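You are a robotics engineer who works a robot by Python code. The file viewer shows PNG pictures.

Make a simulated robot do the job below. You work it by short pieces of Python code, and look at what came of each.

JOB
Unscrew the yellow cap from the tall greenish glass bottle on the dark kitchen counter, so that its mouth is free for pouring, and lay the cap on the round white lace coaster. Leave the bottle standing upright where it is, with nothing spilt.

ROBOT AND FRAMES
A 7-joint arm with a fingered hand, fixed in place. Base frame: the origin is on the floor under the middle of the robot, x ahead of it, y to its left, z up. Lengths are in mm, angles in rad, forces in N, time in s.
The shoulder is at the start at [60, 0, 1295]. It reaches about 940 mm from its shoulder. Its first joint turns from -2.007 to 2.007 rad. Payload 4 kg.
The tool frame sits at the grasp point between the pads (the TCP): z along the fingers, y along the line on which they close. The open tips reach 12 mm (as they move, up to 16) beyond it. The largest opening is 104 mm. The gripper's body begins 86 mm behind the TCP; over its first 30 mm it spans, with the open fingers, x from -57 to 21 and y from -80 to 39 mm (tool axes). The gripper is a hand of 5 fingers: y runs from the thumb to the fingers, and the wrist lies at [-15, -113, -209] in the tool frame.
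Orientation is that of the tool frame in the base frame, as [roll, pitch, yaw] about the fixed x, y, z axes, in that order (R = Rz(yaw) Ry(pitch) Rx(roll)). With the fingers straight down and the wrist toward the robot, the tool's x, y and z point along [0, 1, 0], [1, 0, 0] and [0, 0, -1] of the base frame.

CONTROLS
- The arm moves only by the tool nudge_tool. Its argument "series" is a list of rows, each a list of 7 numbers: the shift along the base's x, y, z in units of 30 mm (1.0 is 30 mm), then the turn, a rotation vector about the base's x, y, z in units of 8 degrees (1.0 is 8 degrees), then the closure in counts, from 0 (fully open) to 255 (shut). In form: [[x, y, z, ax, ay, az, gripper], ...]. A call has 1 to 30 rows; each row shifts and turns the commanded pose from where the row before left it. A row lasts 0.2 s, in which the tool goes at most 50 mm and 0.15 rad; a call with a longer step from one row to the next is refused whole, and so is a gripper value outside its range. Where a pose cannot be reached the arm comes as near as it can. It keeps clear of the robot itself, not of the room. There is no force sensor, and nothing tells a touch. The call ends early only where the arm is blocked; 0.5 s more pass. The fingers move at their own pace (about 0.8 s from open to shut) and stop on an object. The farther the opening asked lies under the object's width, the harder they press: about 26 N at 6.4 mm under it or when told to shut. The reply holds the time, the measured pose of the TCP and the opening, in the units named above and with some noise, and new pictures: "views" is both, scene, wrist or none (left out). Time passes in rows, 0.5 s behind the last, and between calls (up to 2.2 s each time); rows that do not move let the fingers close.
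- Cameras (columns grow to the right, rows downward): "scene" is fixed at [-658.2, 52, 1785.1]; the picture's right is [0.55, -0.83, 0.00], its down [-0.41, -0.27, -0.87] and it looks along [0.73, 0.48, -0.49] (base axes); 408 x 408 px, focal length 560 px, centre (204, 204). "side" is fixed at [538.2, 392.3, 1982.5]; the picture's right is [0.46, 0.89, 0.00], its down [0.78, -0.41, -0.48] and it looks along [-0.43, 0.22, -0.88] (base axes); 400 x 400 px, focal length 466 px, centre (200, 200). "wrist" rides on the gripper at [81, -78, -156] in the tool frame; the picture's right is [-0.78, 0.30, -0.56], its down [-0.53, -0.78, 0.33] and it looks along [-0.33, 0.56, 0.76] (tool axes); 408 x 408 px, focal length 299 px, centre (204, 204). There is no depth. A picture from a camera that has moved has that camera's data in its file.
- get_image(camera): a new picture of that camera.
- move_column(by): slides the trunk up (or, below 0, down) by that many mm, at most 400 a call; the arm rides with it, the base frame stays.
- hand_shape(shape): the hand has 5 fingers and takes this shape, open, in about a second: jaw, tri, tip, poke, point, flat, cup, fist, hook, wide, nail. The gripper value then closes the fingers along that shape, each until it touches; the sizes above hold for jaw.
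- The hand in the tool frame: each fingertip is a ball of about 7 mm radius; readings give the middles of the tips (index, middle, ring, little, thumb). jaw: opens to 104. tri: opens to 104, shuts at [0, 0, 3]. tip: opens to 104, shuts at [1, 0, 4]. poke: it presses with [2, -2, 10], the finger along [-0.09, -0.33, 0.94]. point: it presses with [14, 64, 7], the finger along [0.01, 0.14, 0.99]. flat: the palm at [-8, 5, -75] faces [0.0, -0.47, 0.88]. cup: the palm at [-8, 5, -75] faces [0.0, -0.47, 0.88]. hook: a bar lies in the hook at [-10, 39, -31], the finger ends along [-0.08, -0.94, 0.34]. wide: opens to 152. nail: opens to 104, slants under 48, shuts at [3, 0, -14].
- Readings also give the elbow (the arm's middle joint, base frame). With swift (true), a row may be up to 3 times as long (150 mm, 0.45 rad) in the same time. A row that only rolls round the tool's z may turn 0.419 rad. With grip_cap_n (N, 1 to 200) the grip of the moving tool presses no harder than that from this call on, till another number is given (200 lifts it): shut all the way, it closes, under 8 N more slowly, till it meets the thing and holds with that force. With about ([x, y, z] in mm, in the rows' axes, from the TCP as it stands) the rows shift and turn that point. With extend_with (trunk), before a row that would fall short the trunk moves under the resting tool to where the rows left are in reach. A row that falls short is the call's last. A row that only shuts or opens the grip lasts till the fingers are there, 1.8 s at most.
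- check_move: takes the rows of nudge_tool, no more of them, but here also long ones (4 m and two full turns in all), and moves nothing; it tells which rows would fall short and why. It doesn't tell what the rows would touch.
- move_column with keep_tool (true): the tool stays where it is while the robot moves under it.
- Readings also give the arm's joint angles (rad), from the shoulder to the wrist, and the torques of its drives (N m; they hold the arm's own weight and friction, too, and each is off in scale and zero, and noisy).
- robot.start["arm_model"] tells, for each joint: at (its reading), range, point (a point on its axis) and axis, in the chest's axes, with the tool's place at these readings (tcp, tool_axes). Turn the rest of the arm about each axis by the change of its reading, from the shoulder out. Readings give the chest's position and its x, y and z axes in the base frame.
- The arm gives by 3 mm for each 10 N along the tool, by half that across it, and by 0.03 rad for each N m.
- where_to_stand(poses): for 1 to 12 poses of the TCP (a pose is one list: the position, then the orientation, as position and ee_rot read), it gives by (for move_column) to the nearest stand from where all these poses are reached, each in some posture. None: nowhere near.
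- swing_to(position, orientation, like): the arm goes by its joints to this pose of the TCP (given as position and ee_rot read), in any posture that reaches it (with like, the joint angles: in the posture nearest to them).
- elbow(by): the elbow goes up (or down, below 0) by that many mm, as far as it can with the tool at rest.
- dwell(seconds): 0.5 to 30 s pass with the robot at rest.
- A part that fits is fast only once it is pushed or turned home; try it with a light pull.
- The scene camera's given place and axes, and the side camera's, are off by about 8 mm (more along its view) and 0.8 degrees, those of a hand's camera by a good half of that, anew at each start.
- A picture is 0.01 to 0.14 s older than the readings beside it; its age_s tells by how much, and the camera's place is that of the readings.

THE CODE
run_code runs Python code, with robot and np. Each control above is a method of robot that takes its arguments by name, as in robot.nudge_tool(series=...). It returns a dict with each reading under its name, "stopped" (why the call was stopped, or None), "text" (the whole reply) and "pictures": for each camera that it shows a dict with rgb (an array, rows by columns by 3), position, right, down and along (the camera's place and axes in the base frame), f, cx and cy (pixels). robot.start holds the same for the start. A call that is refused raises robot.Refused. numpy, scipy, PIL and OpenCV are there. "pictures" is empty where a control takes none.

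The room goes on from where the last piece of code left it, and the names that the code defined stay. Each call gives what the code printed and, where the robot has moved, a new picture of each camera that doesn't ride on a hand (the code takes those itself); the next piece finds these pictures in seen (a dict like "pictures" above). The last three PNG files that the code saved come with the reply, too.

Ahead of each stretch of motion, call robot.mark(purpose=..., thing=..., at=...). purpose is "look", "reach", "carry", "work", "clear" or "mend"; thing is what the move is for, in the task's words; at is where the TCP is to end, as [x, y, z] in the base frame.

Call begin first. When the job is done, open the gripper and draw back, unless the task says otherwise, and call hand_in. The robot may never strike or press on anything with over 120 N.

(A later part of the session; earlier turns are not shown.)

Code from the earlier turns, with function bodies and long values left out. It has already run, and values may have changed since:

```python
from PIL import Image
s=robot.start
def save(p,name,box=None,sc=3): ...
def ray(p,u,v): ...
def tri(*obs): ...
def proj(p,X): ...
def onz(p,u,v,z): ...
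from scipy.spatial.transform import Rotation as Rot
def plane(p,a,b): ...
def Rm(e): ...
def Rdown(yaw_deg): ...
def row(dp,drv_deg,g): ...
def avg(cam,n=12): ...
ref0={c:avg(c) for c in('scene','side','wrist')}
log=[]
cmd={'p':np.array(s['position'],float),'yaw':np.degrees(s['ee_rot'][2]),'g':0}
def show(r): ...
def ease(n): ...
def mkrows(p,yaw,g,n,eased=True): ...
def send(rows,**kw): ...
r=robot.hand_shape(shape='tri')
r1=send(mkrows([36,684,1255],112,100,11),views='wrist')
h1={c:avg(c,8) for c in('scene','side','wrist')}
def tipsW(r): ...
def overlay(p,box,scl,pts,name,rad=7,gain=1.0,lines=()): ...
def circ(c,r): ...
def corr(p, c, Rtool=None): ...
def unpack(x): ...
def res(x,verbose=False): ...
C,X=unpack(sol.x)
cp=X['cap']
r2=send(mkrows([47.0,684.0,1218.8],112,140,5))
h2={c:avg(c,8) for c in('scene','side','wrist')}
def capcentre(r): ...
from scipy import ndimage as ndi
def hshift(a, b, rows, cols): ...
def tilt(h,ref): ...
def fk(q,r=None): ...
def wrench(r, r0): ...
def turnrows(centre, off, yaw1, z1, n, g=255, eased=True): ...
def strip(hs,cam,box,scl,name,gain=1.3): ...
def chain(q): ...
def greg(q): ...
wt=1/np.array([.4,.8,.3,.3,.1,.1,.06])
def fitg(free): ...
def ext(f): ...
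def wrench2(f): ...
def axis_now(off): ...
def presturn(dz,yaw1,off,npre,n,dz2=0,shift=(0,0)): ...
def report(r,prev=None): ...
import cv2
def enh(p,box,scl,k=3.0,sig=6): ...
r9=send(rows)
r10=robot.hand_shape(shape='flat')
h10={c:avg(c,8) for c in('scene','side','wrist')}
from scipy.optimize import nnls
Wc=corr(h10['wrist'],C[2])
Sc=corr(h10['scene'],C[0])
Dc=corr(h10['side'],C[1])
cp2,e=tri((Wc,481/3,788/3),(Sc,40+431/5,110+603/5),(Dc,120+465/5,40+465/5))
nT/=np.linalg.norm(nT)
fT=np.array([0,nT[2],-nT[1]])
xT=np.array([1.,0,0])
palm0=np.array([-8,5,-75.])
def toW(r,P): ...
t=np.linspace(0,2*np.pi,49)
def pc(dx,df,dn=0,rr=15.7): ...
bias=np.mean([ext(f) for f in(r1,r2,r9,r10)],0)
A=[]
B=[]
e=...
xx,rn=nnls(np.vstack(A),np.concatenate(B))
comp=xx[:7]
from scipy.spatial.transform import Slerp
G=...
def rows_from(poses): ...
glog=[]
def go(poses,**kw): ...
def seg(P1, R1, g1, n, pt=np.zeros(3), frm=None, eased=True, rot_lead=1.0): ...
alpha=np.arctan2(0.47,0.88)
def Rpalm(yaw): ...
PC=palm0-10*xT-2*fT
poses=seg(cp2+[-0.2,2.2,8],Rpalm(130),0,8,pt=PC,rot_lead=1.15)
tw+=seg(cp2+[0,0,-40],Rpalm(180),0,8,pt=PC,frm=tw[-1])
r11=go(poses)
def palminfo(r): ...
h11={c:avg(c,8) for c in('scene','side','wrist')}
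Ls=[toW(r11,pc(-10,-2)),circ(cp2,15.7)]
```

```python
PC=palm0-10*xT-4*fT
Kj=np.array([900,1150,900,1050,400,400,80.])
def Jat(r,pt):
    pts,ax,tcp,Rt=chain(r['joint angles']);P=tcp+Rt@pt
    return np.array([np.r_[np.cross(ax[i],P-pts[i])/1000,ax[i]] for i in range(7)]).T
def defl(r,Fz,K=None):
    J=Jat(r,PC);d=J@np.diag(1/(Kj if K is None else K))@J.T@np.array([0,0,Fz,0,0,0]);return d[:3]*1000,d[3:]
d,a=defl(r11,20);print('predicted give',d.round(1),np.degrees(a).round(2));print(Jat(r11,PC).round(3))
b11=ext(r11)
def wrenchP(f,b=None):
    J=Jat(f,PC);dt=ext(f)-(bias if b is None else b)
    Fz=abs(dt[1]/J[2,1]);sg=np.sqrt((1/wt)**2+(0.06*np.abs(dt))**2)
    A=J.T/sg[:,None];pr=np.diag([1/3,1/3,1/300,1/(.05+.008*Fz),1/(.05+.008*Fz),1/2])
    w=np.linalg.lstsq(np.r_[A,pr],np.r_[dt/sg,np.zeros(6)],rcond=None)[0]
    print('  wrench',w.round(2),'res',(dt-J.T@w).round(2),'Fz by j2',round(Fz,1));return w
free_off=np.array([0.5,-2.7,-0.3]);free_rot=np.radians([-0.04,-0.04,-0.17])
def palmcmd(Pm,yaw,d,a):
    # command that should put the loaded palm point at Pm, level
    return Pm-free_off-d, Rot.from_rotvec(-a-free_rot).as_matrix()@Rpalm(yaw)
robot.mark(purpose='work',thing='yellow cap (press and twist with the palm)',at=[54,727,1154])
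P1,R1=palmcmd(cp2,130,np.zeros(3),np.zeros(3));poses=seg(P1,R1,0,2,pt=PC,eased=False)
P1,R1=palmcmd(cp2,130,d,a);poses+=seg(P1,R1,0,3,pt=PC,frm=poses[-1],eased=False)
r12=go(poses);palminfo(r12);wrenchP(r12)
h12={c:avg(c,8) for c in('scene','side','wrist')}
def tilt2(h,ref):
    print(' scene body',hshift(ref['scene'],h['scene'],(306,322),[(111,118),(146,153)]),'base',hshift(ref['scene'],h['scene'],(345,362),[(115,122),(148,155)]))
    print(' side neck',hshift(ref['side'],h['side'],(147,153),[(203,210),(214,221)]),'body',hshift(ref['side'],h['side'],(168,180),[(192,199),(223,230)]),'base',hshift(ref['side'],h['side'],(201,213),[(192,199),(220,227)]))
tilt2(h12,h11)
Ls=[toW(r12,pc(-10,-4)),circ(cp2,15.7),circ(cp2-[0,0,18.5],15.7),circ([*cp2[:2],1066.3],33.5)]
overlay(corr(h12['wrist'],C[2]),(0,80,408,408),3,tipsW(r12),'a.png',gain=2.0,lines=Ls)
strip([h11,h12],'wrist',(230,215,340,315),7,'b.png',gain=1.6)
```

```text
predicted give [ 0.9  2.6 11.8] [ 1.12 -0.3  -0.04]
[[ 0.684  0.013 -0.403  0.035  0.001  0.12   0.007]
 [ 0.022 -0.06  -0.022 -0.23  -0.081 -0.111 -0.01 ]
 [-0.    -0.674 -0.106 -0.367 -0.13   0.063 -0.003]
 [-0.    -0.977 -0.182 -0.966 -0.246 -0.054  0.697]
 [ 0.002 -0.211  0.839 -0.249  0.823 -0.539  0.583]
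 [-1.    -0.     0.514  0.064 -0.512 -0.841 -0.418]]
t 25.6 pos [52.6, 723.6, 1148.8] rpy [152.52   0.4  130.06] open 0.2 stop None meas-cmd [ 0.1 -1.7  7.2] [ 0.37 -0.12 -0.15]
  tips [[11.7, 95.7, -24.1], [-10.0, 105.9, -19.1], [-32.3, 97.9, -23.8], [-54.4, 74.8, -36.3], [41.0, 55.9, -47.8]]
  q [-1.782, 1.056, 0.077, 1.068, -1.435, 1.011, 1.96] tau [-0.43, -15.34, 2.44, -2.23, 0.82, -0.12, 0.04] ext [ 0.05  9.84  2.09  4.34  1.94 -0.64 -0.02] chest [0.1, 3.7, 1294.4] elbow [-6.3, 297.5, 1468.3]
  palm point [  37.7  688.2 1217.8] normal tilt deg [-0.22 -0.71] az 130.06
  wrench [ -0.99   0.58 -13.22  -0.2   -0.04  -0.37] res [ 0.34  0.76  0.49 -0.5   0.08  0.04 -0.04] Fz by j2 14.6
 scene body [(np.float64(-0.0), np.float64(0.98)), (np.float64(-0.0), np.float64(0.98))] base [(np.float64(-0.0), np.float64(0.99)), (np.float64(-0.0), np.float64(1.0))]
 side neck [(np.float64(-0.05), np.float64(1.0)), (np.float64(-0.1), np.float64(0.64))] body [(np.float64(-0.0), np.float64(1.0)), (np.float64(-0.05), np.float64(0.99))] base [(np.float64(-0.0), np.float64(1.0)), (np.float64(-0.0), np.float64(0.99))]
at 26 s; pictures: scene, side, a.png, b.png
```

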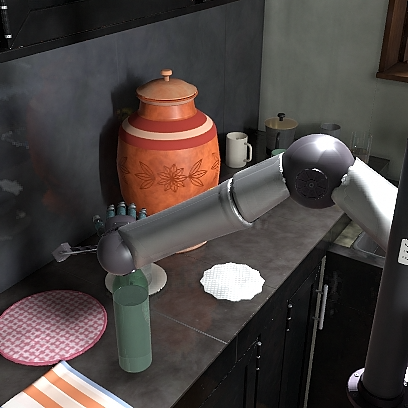

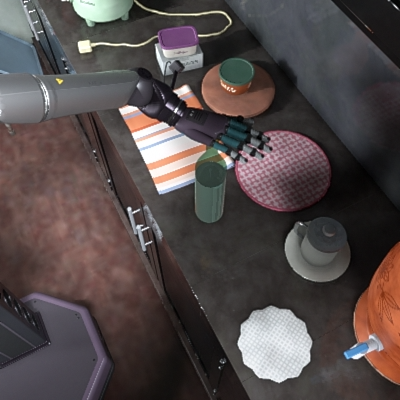

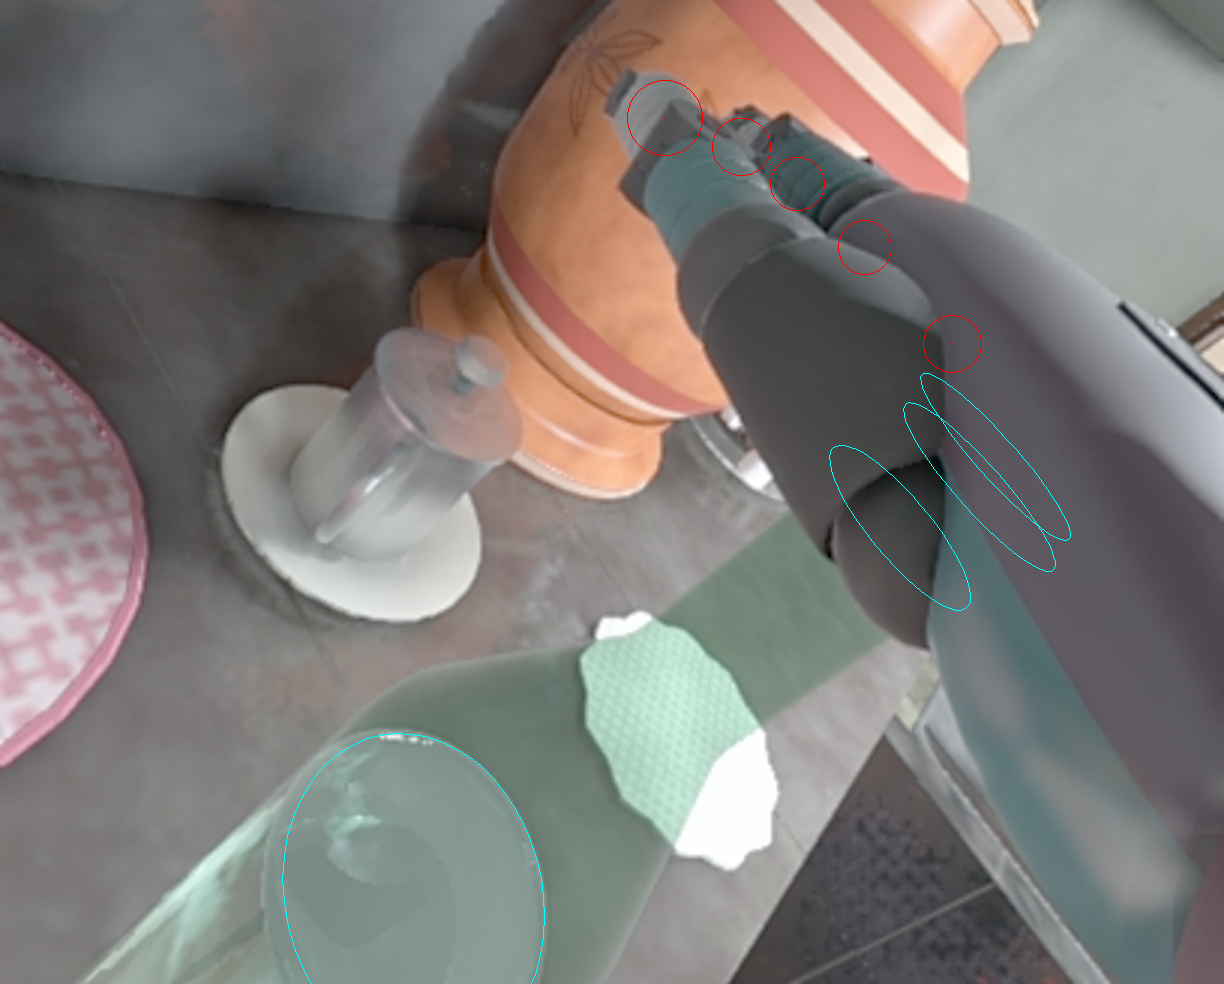

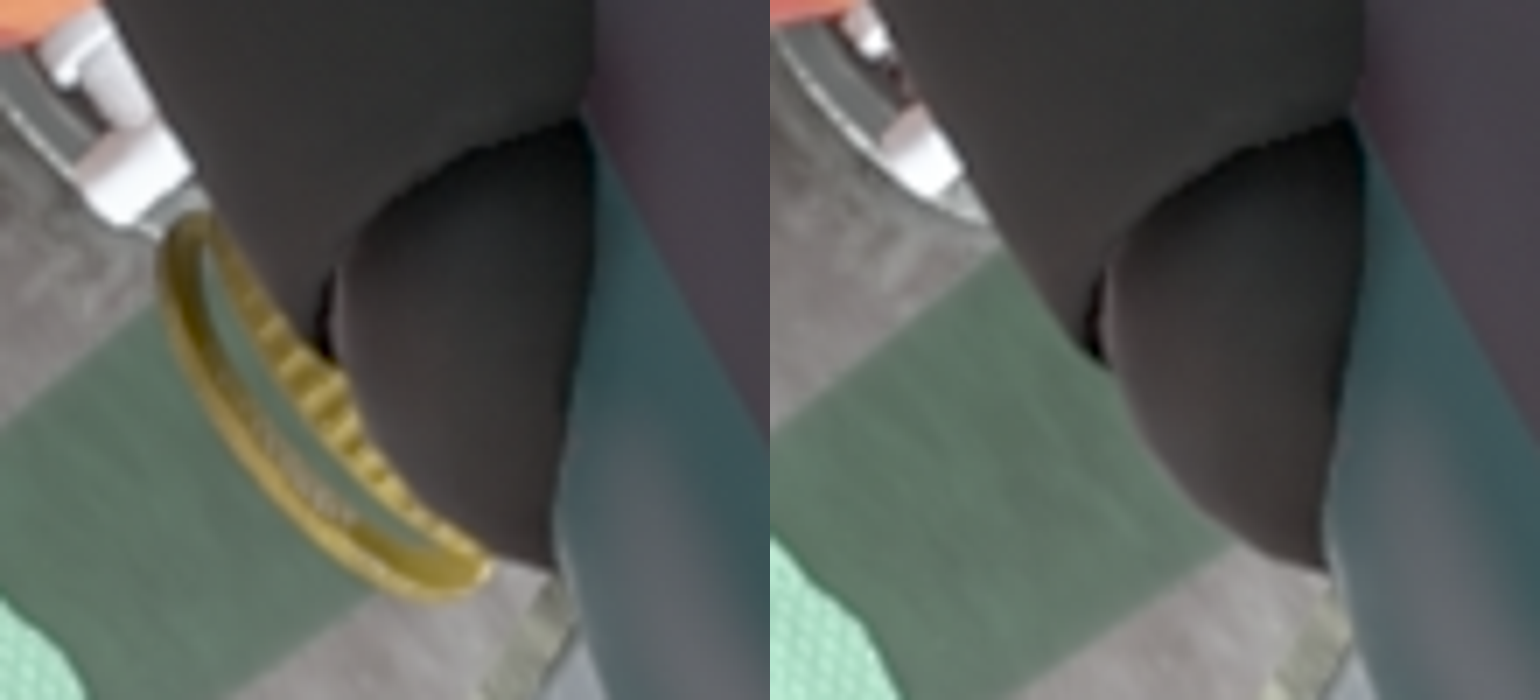

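```python
Kj=np.array([900,1250,950,1150,1100,1100,80.])
PC=Rm(r12['ee_rot']).T@(cp2-np.array(r12['position']));print('PC',PC.round(1))
d,a=defl(r12,14);print('model 14N',d.round(1),np.degrees(a).round(2))
def palmstep(r,Pm,yaw,dF,gain=1.0):
    # next command from the last reading: put the palm point at Pm, level at this yaw, with dF more press
    d,a=defl(r,dF);R=Rm(r['ee_rot']);P=toW(r,PC)
    Pc=G['p']+G['R']@PC
    dP=np.array(Pm)-P;dP[2]=0
    n=R@nT;lev=np.cross(n,[0,0,-1.])
    yc=np.degrees(np.arctan2(*(G['R']@xT)[1::-1]))%360
    Rc=Rot.from_rotvec(gain*lev-a).as_matrix()@Rot.from_euler('z',yaw-yc,degrees=True).as_matrix()@G['R']
    return Pc+gain*dP-d,Rc
P1,R1=palmstep(r12,cp2,130,31)
r13=go(seg(P1,R1,0,5,pt=PC));palminfo(r13);wrenchP(r13)
h13={c:avg(c,8) for c in('scene','side','wrist')};tilt2(h13,h11)
Ls=[toW(r13,pc(-10,-4)),circ(cp2,15.7),circ(cp2-[0,0,18.5],15.7),circ([*cp2[:2],1066.3],33.5)]
overlay(corr(h13['wrist'],C[2]),(0,80,408,408),3,tipsW(r13),'a.png',gain=2.0,lines=Ls)
```

```text
PC [-17.5   5.8 -79.7]
model 14N [0.5 1.6 7.2] [ 0.69 -0.04 -0.04]
t 26.8 pos [50.5, 721.4, 1148.3] rpy [153.78   1.09 130.29] open 0.2 stop None meas-cmd [-1.3  0.8 23.2] [-0.14  0.54  0.18]
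  tips [[11.7, 95.7, -24.1], [-10.0, 105.9, -19.1], [-32.3, 97.9, -23.8], [-54.4, 74.8, -36.3], [41.0, 55.9, -47.8]]
  q [-1.773, 1.061, 0.091, 1.054, -1.414, 1.012, 1.92] tau [-1.11, 3.53, 5.37, 6.97, 4.55, -1.31, -0.17] ext [-0.63 28.79  4.93 13.56  5.67 -1.79 -0.23] chest [-0.0, -0.2, 1294.3] elbow [-4.4, 301.2, 1467.0]
  palm point [  38.   689.7 1222.7] normal tilt deg [-0.74 -2.05] az 130.29
  wrench [ -2.03  -0.4  -38.73  -0.66  -0.17  -0.63] res [ 0.14  1.78  0.47 -1.36  0.24  0.06 -0.02] Fz by j2 42.3
 scene body [(np.float64(0.1), np.float64(0.96)), (np.float64(0.15), np.float64(0.92))] base [(np.float64(0.05), np.float64(0.96)), (np.float64(0.05), np.float64(0.99))]
 side neck [(np.float64(-0.5), np.float64(0.93)), (np.float64(-0.55), np.float64(0.49))] body [(np.float64(-0.2), np.float64(0.98)), (np.float64(-0.2), np.float64(0.95))] base [(np.float64(-0.05), np.float64(0.99)), (np.float64(-0.15), np.float64(0.97))]
at 27 s; pictures: scene, side, a.png
```

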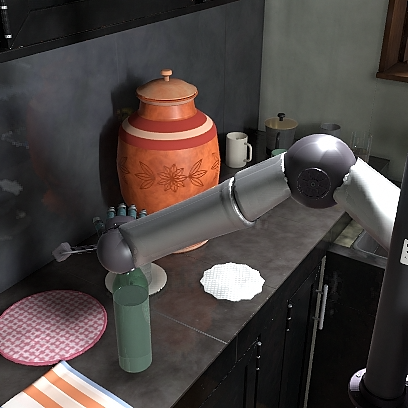

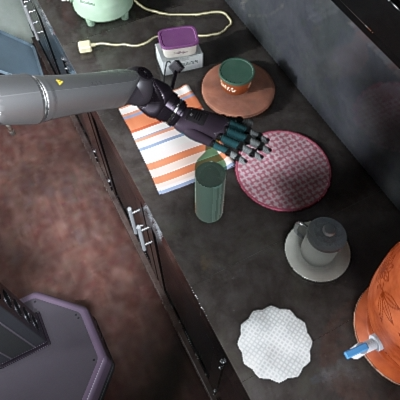

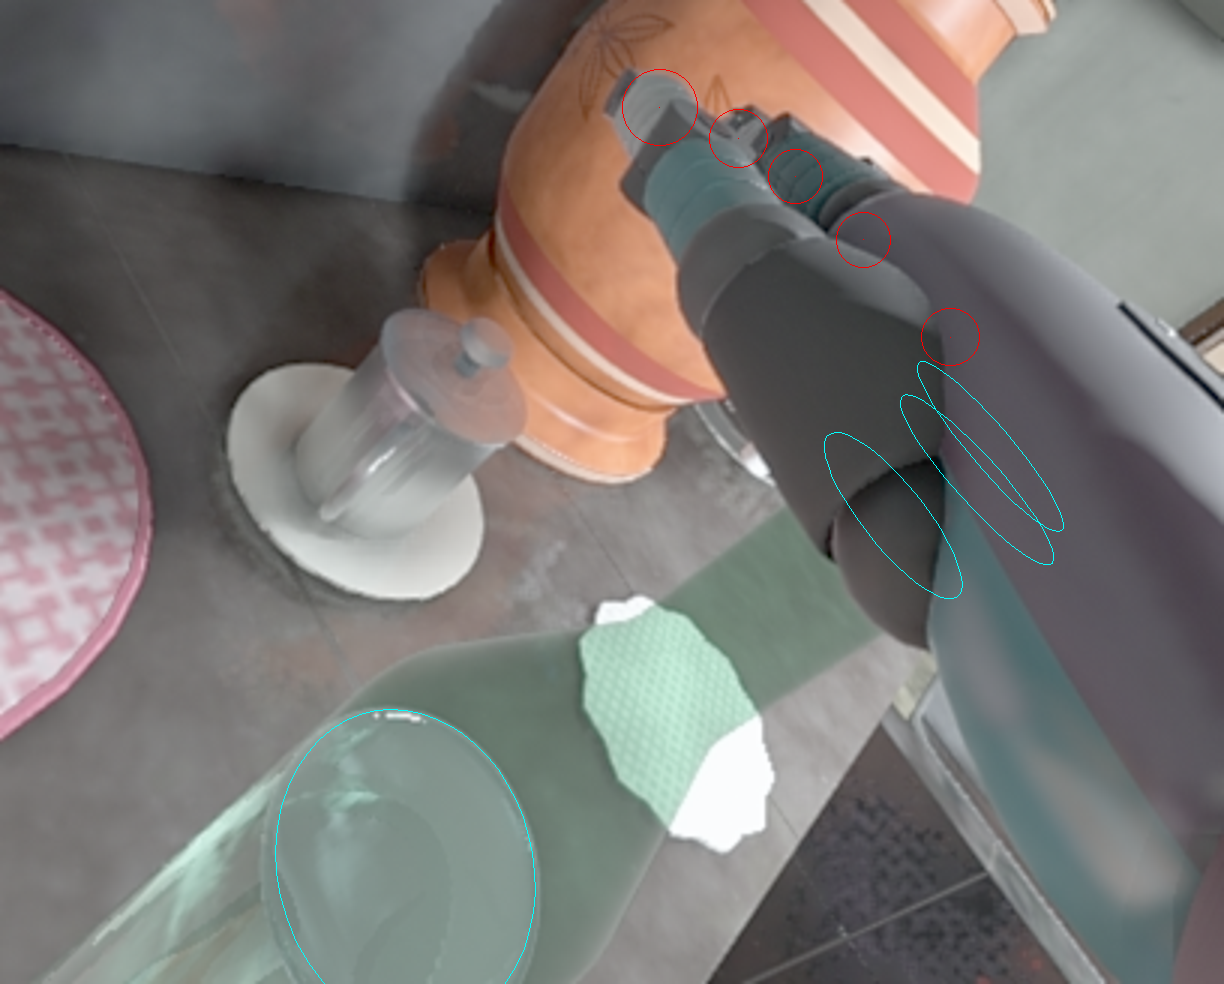

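```python
P1,R1=palmstep(r13,cp2+[-0.3,0.3,0],130,0)
r14=go(seg(P1,R1,0,2,pt=PC));palminfo(r14);wrenchP(r14)
h14={c:avg(c,6) for c in('scene','side','wrist')};tilt2(h14,h11)
```

```text
t 27.8 pos [52.2, 721.6, 1148.4] rpy [152.29   0.4  129.95] open 0.2 stop None meas-cmd [-1.6 -2.4 21.9] [-0.7   0.58 -0.03]
  tips [[11.7, 95.7, -24.1], [-10.0, 105.9, -19.1], [-32.3, 97.9, -23.8], [-54.4, 74.8, -36.3], [41.0, 55.9, -47.8]]
  q [-1.784, 1.066, 0.072, 1.059, -1.436, 1.014, 1.962] tau [-0.6, 3.12, 4.51, 6.84, 4.31, -1.51, -0.04] ext [-0.12 28.4   4.2  13.4   5.44 -2.04 -0.1 ] chest [0.3, -0.3, 1294.8] elbow [-5.9, 297.7, 1465.3]
  palm point [  38.6  688.  1221.8] normal tilt deg [-0.05 -0.56] az 129.95
  wrench [ -0.9    0.31 -38.54  -0.38  -0.21  -0.54] res [-0.06  1.88 -0.03 -1.01  0.23  0.03 -0.01] Fz by j2 41.9
 scene body [(np.float64(0.4), np.float64(0.76)), (np.float64(0.5), np.float64(0.79))] base [(np.float64(0.35), np.float64(0.78)), (np.float64(0.4), np.float64(0.89))]
 side neck [(np.float64(-0.7), np.float64(0.94)), (np.float64(-0.9), np.float64(0.54))] body [(np.float64(-0.6), np.float64(0.95)), (np.float64(-0.4), np.float64(0.9))] base [(np.float64(-0.2), np.float64(0.97)), (np.float64(-0.5), np.float64(0.9))]
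at 28 s; pictures: scene, side
```

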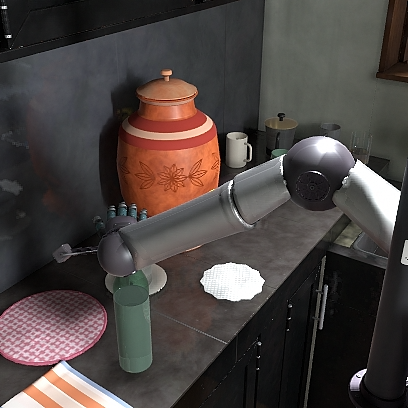

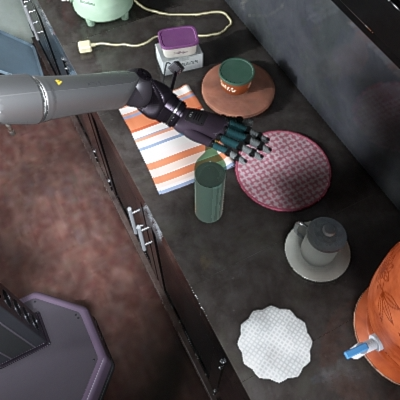

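```python
ctr=cp2+[-0.3,-1.2,0]
P1,R1=palmstep(r14,ctr,140,0,gain=1.0)
r15=go(seg(P1,R1,0,4,pt=PC));palminfo(r15);wrenchP(r15)
h15={c:avg(c,6) for c in('scene','side','wrist')};tilt2(h15,h11)
print(Jat(r14,PC).round(3));print(Jat(r15,PC).round(3))
strip([h14,h15],'wrist',(60,240,310,408),3,'a.png',gain=1.6)
strip([h11,h14,h15],'side',(187,135,235,232),9,'c.png')
```

```text
t 29.1 pos [48.0, 725.5, 1148.8] rpy [ 1.5172e+02 -6.0000e-02  1.3929e+02] open 0.2 stop None meas-cmd [-0.  -2.2 21.9] [-0.62  0.48 -0.71]
  tips [[11.7, 95.7, -24.1], [-10.0, 105.9, -19.1], [-32.3, 97.9, -23.8], [-54.4, 74.8, -36.3], [41.0, 55.9, -47.8]]
  q [-1.724, 1.009, 0.127, 1.189, -1.627, 0.88, 2.037] tau [-0.83, 2.9, 4.68, 7.05, 3.44, -2.54, -0.13] ext [-0.35 27.5   3.87 13.53  4.44 -3.15 -0.19] chest [0.6, -0.6, 1295.2] elbow [14.5, 290.4, 1482.7]
  palm point [  40.   689.2 1221.7] normal tilt deg [0.07 0.17] az 139.29
  wrench [-9.000e-01  1.090e+00 -3.818e+01 -3.500e-01  2.000e-02  1.000e-01] res [ 0.34  1.11  0.58 -1.02  0.09  0.07 -0.02] Fz by j2 40.2
 scene body [(np.float64(0.35), np.float64(0.79)), (np.float64(0.45), np.float64(0.79))] base [(np.float64(0.3), np.float64(0.81)), (np.float64(0.4), np.float64(0.89))]
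 side neck [(np.float64(-0.65), np.float64(0.93)), (np.float64(-0.85), np.float64(0.74))] body [(np.float64(-0.5), np.float64(0.95)), (np.float64(-0.4), np.float64(0.9))] base [(np.float64(-0.2), np.float64(0.97)), (np.float64(-0.5), np.float64(0.9))]
[[ 0.689  0.015 -0.396  0.035  0.006  0.119  0.01 ]
 [ 0.02  -0.071 -0.023 -0.231 -0.082 -0.111 -0.014]
 [-0.    -0.678 -0.11  -0.367 -0.131  0.065 -0.002]
 [-0.    -0.977 -0.185 -0.967 -0.241 -0.054  0.695]
 [ 0.002 -0.211  0.855 -0.245  0.818 -0.549  0.579]
 [-1.    -0.     0.485  0.063 -0.523 -0.834 -0.426]]
[[ 0.69   0.011 -0.429  0.014  0.028  0.134  0.012]
 [ 0.019 -0.072 -0.019 -0.249 -0.078 -0.084 -0.012]
 [-0.    -0.685 -0.074 -0.38  -0.116  0.076 -0.002]
 [-0.    -0.988 -0.129 -0.97  -0.239  0.097  0.592]
 [ 0.002 -0.153  0.836 -0.218  0.779 -0.574  0.69 ]
 [-1.    -0.     0.534  0.107 -0.579 -0.813 -0.416]]
at 29 s; pictures: scene, side, a.png, c.png
```

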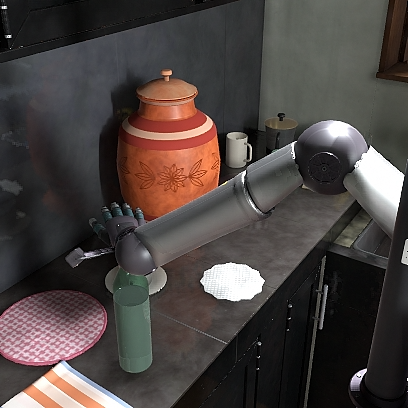

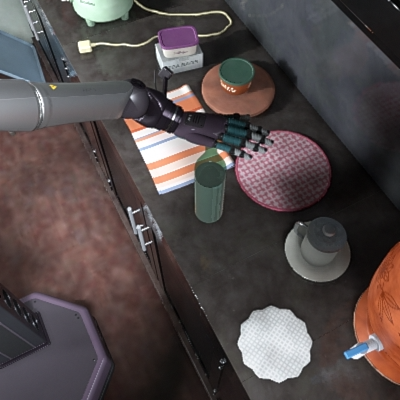

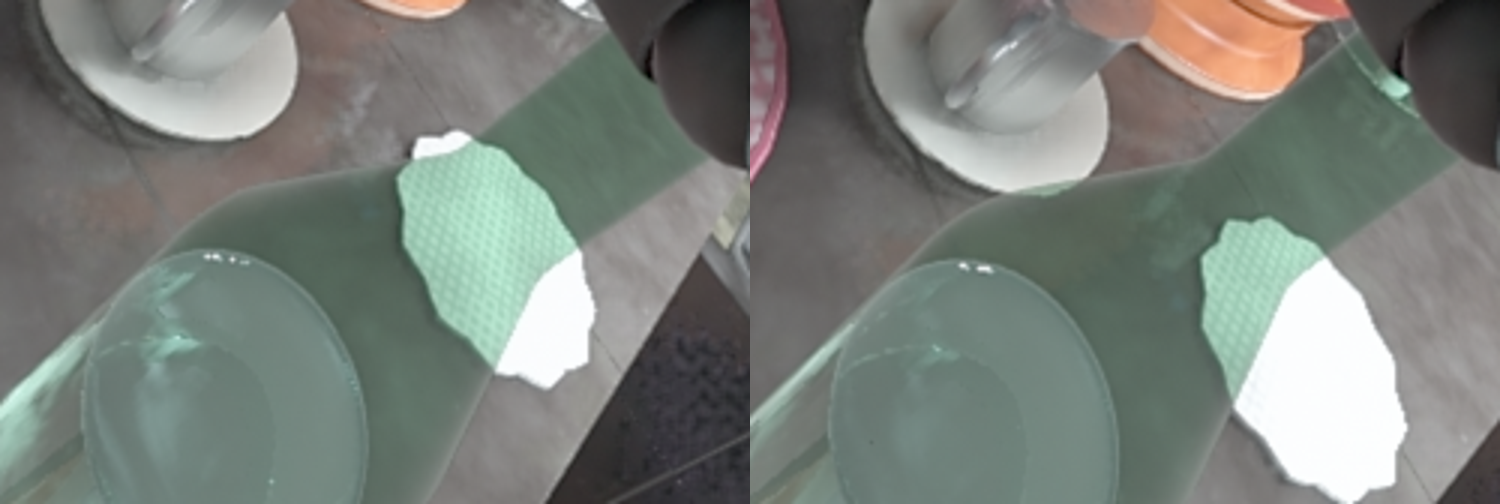

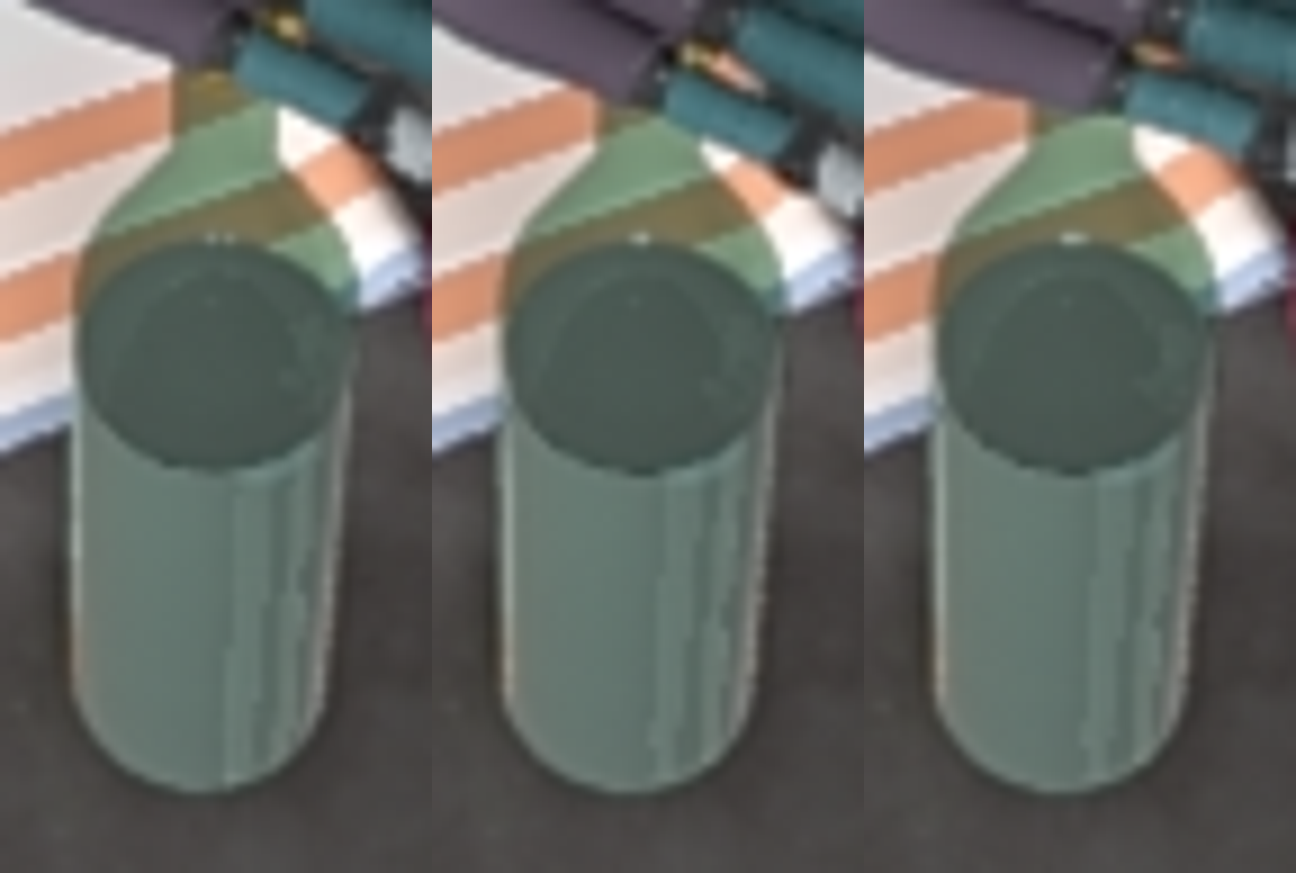

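```python
def rectify(p,c,name=None,az=None):
    # view of the cap's flank: unwrap the cylinder r=15.5 about the axis c as the camera sees it
    d=np.array(p['position'])-c;a0=np.arctan2(d[1],d[0])
    th=a0+np.radians(np.linspace(-75,75,301));zz=np.arange(6,-30,-0.1)
    X=np.stack(np.broadcast_arrays(c[0]+15.5*np.cos(th)[None],c[1]+15.5*np.sin(th)[None],c[2]+zz[:,None]),-1)
    D=X-p['position'];z=D@p['along'];u=p['cx']+p['f']*(D@p['right'])/z-0.5;v=p['cy']+p['f']*(D@p['down'])/z-0.5
    return np.stack([ndi.map_coordinates(np.asarray(p['rgb'],float)[...,k],[v,u],order=3) for k in range(3)],-1),zz
ims=[]
for h,c in((h1,cp),(h2,cp),(h10,cp2),(h11,cp2)):
    a,zz=rectify(corr(h['wrist'],C[2]),c);a=np.clip(255*(np.clip(a,0,255)/255)**0.8,0,255)
    for z in(0,-15,-20): a[np.argmin(abs(zz-z)),::6]=(255,0,0)
    ims.append(a)
ims2=[]
for h,c,cam,k in((ref0,cp,'scene',0),(h10,cp2,'scene',0),(ref0,cp,'side',1),(h10,cp2,'side',1)):
    a,zz=rectify(corr(h[cam],C[k]),c);a=np.clip(255*(np.clip(a,0,255)/255)**0.8,0,255)
    for z in(0,-15,-20): a[np.argmin(abs(zz-z)),::6]=(255,0,0)
    ims2.append(a)
Image.fromarray(np.vstack([np.hstack(ims),np.hstack(ims2)]).astype(np.uint8)).save('a.png')
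def diffim(a,b,cam,box,scl=7,k=6):
    A=np.asarray(a[cam]['rgb'],float);B=np.asarray(b[cam]['rgb'],float);B=B*A[box[1]:box[3],box[0]:box[2]].mean()/B[box[1]:box[3],box[0]:box[2]].mean()
    D=np.clip(128+k*(B-A),0,255)[box[1]:box[3],box[0]:box[2]].astype(np.uint8);return cv2.resize(D,None,fx=scl,fy=scl,interpolation=cv2.INTER_NEAREST)
Image.fromarray(np.hstack([diffim(a,b,'scene',(108,280,160,380)) for a,b in((h11,h12),(h13,h14),(h14,h15))])).save('b.png')
Image.fromarray(np.hstack([diffim(a,b,'side',(187,135,235,232)) for a,b in((h11,h12),(h13,h14),(h14,h15))])).save('c.png')
```

```text
at 29 s; pictures: a.png, b.png, c.png
```

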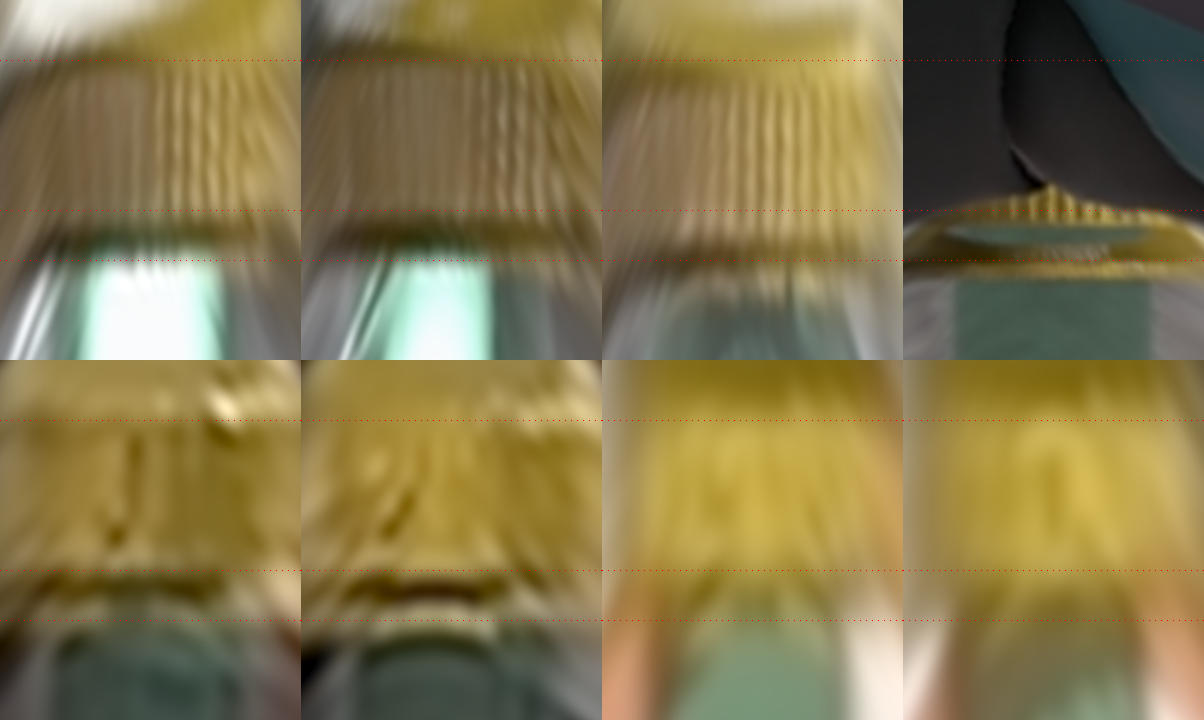

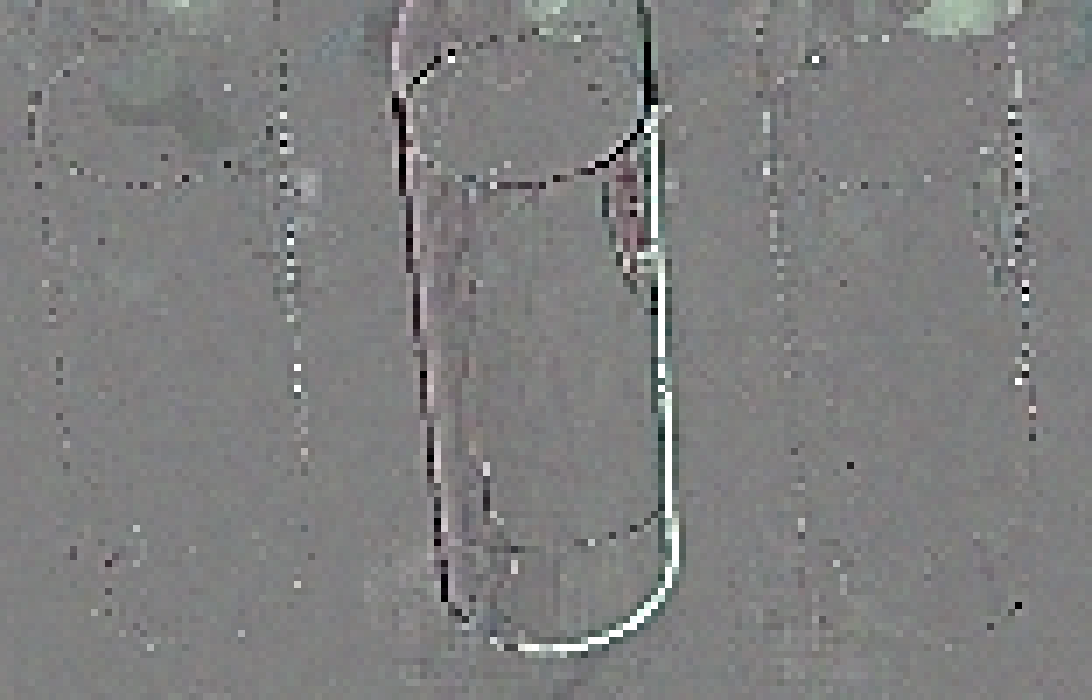

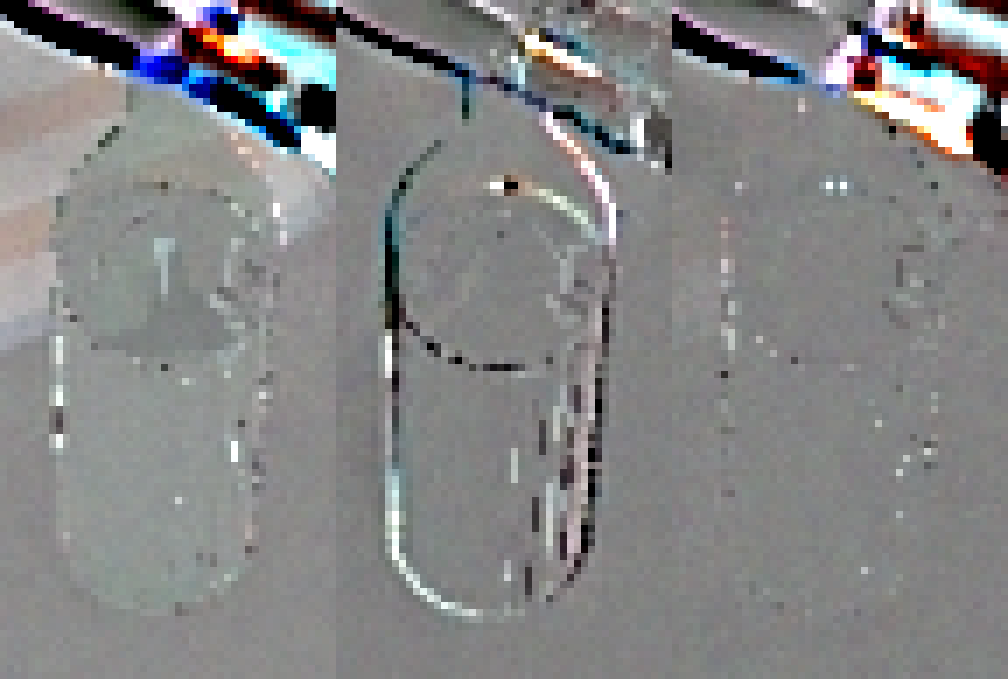

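```python
def perr(i):
    g,r=glog[i];return toW(r,PC)-(g['p']+g['R']@PC),np.degrees(Rot.from_matrix(Rm(r['ee_rot'])@g['R'].T).as_rotvec())
for i in range(len(glog)): print(i,*[v.round(2) for v in perr(i)])
def palmstep2(r,Pm,yaw,d,adeg,gain=1.0):
    R=Rm(r['ee_rot']);P=toW(r,PC);Pc=G['p']+G['R']@PC
    dP=np.array(Pm)-P;dP[2]=0;n=R@nT;lev=np.cross(n,[0,0,-1.])
    yc=np.degrees(np.arctan2(*(G['R']@xT)[1::-1]))%360
    Rc=Rot.from_rotvec(gain*lev-np.radians(adeg)).as_matrix()@Rot.from_euler('z',yaw-yc,degrees=True).as_matrix()@G['R']
    return Pc+gain*dP-np.array(d),Rc
ctr=np.array([39.3,688.9,1222])
P1,R1=palmstep2(r15,ctr,143,[0,0,13],[-0.35,0.3,0],gain=0.5)
r16=go(seg(P1,R1,0,4,pt=PC));palminfo(r16);wrenchP(r16);print(perr(-1))
h16={c:avg(c,6) for c in('scene','side','wrist')};tilt2(h16,h11)
Image.fromarray(np.hstack([diffim(h15,h16,'scene',(108,280,160,377)),diffim(h15,h16,'side',(187,135,235,232))])).save('b.png')
```

```text
0 [ 0.6  -2.66 -0.47] [-0.04 -0.04 -0.17]
1 [-0.17 -2.18  6.99] [ 0.37 -0.12 -0.15]
2 [-0.47  0.93 23.37] [-0.14  0.54  0.18]
3 [-0.86 -1.54 22.46] [-0.7   0.58 -0.03]
4 [ 0.14 -1.3  22.4 ] [-0.62  0.48 -0.71]
t 30.2 pos [45.9, 726.2, 1148.4] rpy [ 1.5143e+02 -1.1000e-01  1.4227e+02] open 0.2 stop None meas-cmd [-0.1 -2.  34.3] [-0.65  0.59 -0.73]
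  tips [[11.7, 95.7, -24.1], [-10.0, 105.9, -19.1], [-32.3, 97.9, -23.8], [-54.4, 74.8, -36.3], [41.0, 55.9, -47.8]]
  q [-1.721, 1.0, 0.117, 1.215, -1.67, 0.829, 2.059] tau [-1.73, 17.44, 6.17, 14.54, 5.61, -4.1, -0.27] ext [-1.25 41.93  5.37 21.01  6.56 -4.74 -0.33] chest [-0.3, -1.4, 1296.5] elbow [14.9, 290.3, 1484.1]
  palm point [  39.6  689.2 1221.1] normal tilt deg [0.19 0.43] az 142.27
  wrench [-2.080e+00  3.500e-01 -5.785e+01 -5.900e-01 -1.300e-01 -3.000e-02] res [ 0.14  1.66  0.44 -1.69  0.26  0.12 -0.02] Fz by j2 61.1
(array([ 0.12550944, -1.124147  , 34.81841701]), array([-0.64569775,  0.58529477, -0.73381951]))
 scene body [(np.float64(0.3), np.float64(0.81)), (np.float64(0.4), np.float64(0.79))] base [(np.float64(0.3), np.float64(0.82)), (np.float64(0.35), np.float64(0.9))]
 side neck [(np.float64(-0.75), np.float64(0.95)), (np.float64(-0.9), np.float64(0.84))] body [(np.float64(-0.6), np.float64(0.95)), (np.float64(-0.4), np.float64(0.9))] base [(np.float64(-0.2), np.float64(0.97)), (np.float64(-0.5), np.float64(0.89))]
at 30 s; pictures: scene, side, b.png
```

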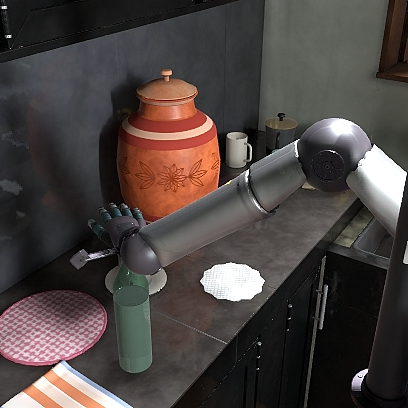

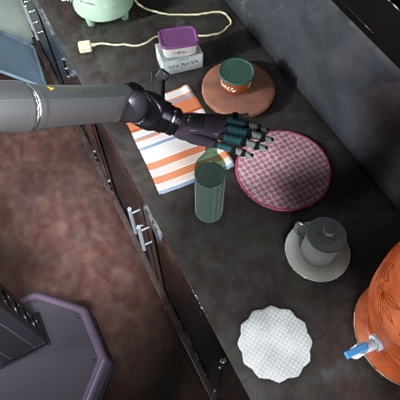

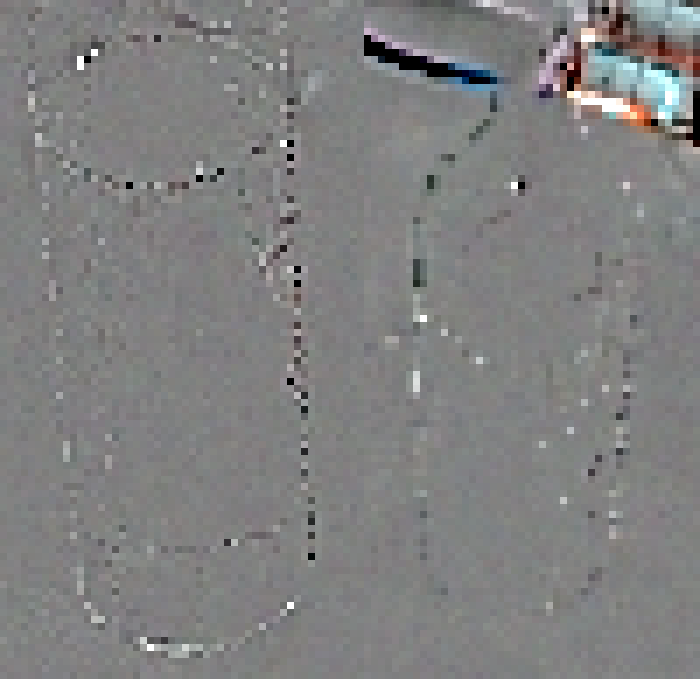

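```python
P1,R1=palmstep2(r16,ctr+[0,0.3,0],173,[0,0,0],[0,0,0],gain=0.8)
r17=go(seg(P1,R1,0,7,pt=PC));palminfo(r17);wrenchP(r17);print(perr(-1))
h17={c:avg(c,6) for c in('scene','side','wrist')};tilt2(h17,h11)
Image.fromarray(np.hstack([diffim(h16,h17,'scene',(108,280,160,377)),diffim(h16,h17,'side',(187,135,235,232))])).save('b.png')
overlay(corr(h17['wrist'],C[2]),(0,80,408,408),3,tipsW(r17),'a.png',gain=2.0,lines=Ls[1:])
overlay(corr(h17['scene'],C[0]),(70,180,190,290),9,tipsW(r17),'c.png',gain=1.8,lines=Ls[1:3])
print(Jat(r17,PC).round(3))
```

```text
t 32.1 pos [25.7, 723.9, 1148.7] rpy [151.2    0.4  172.69] open 0.2 stop None meas-cmd [-0.1 -2.  34.8] [-0.34 -0.51 -0.31]
  tips [[11.7, 95.7, -24.1], [-10.0, 105.9, -19.1], [-32.3, 97.9, -23.8], [-54.4, 74.8, -36.3], [41.0, 55.9, -47.8]]
  q [-1.548, 0.899, 0.164, 1.429, -2.503, 0.419, 2.508] tau [-0.06, 17.84, -0.06, 15.13, 1.91, -6.01, -0.12] ext [ 0.42 40.92 -1.83 21.52  2.3  -7.12 -0.18] chest [-0.3, -1.3, 1296.3] elbow [65.6, 273.7, 1511.9]
  palm point [  38.3  688.7 1221.5] normal tilt deg [0.49 0.63] az 172.69
  wrench [ -0.2    1.06 -55.11  -0.15  -0.44  -0.36] res [ 0.18  2.78  0.21 -1.21  0.11  0.12 -0.02] Fz by j2 59.2
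(array([-0.91555789, -1.68048717, 35.1415962 ]), array([-0.34200071, -0.51344941, -0.31050803]))
 scene body [(np.float64(0.4), np.float64(0.76)), (np.float64(0.5), np.float64(0.78))] base [(np.float64(0.35), np.float64(0.78)), (np.float64(0.4), np.float64(0.88))]
 side neck [(np.float64(-0.7), np.float64(0.72)), (np.float64(-0.8), np.float64(0.91))] body [(np.float64(-0.65), np.float64(0.95)), (np.float64(-0.45), np.float64(0.89))] base [(np.float64(-0.2), np.float64(0.97)), (np.float64(-0.55), np.float64(0.9))]
[[ 0.692 -0.002 -0.489 -0.03   0.071  0.108  0.017]
 [ 0.02  -0.074 -0.011 -0.293 -0.025  0.03  -0.003]
 [-0.    -0.691  0.028 -0.415 -0.042  0.136 -0.002]
 [-0.    -1.     0.018 -0.989 -0.145  0.771  0.12 ]
 [ 0.002  0.023  0.782 -0.079  0.723 -0.345  0.904]
 [-1.     0.     0.624  0.128 -0.675 -0.536 -0.411]]
at 32 s; pictures: scene, side, b.png, a.png, c.png
```

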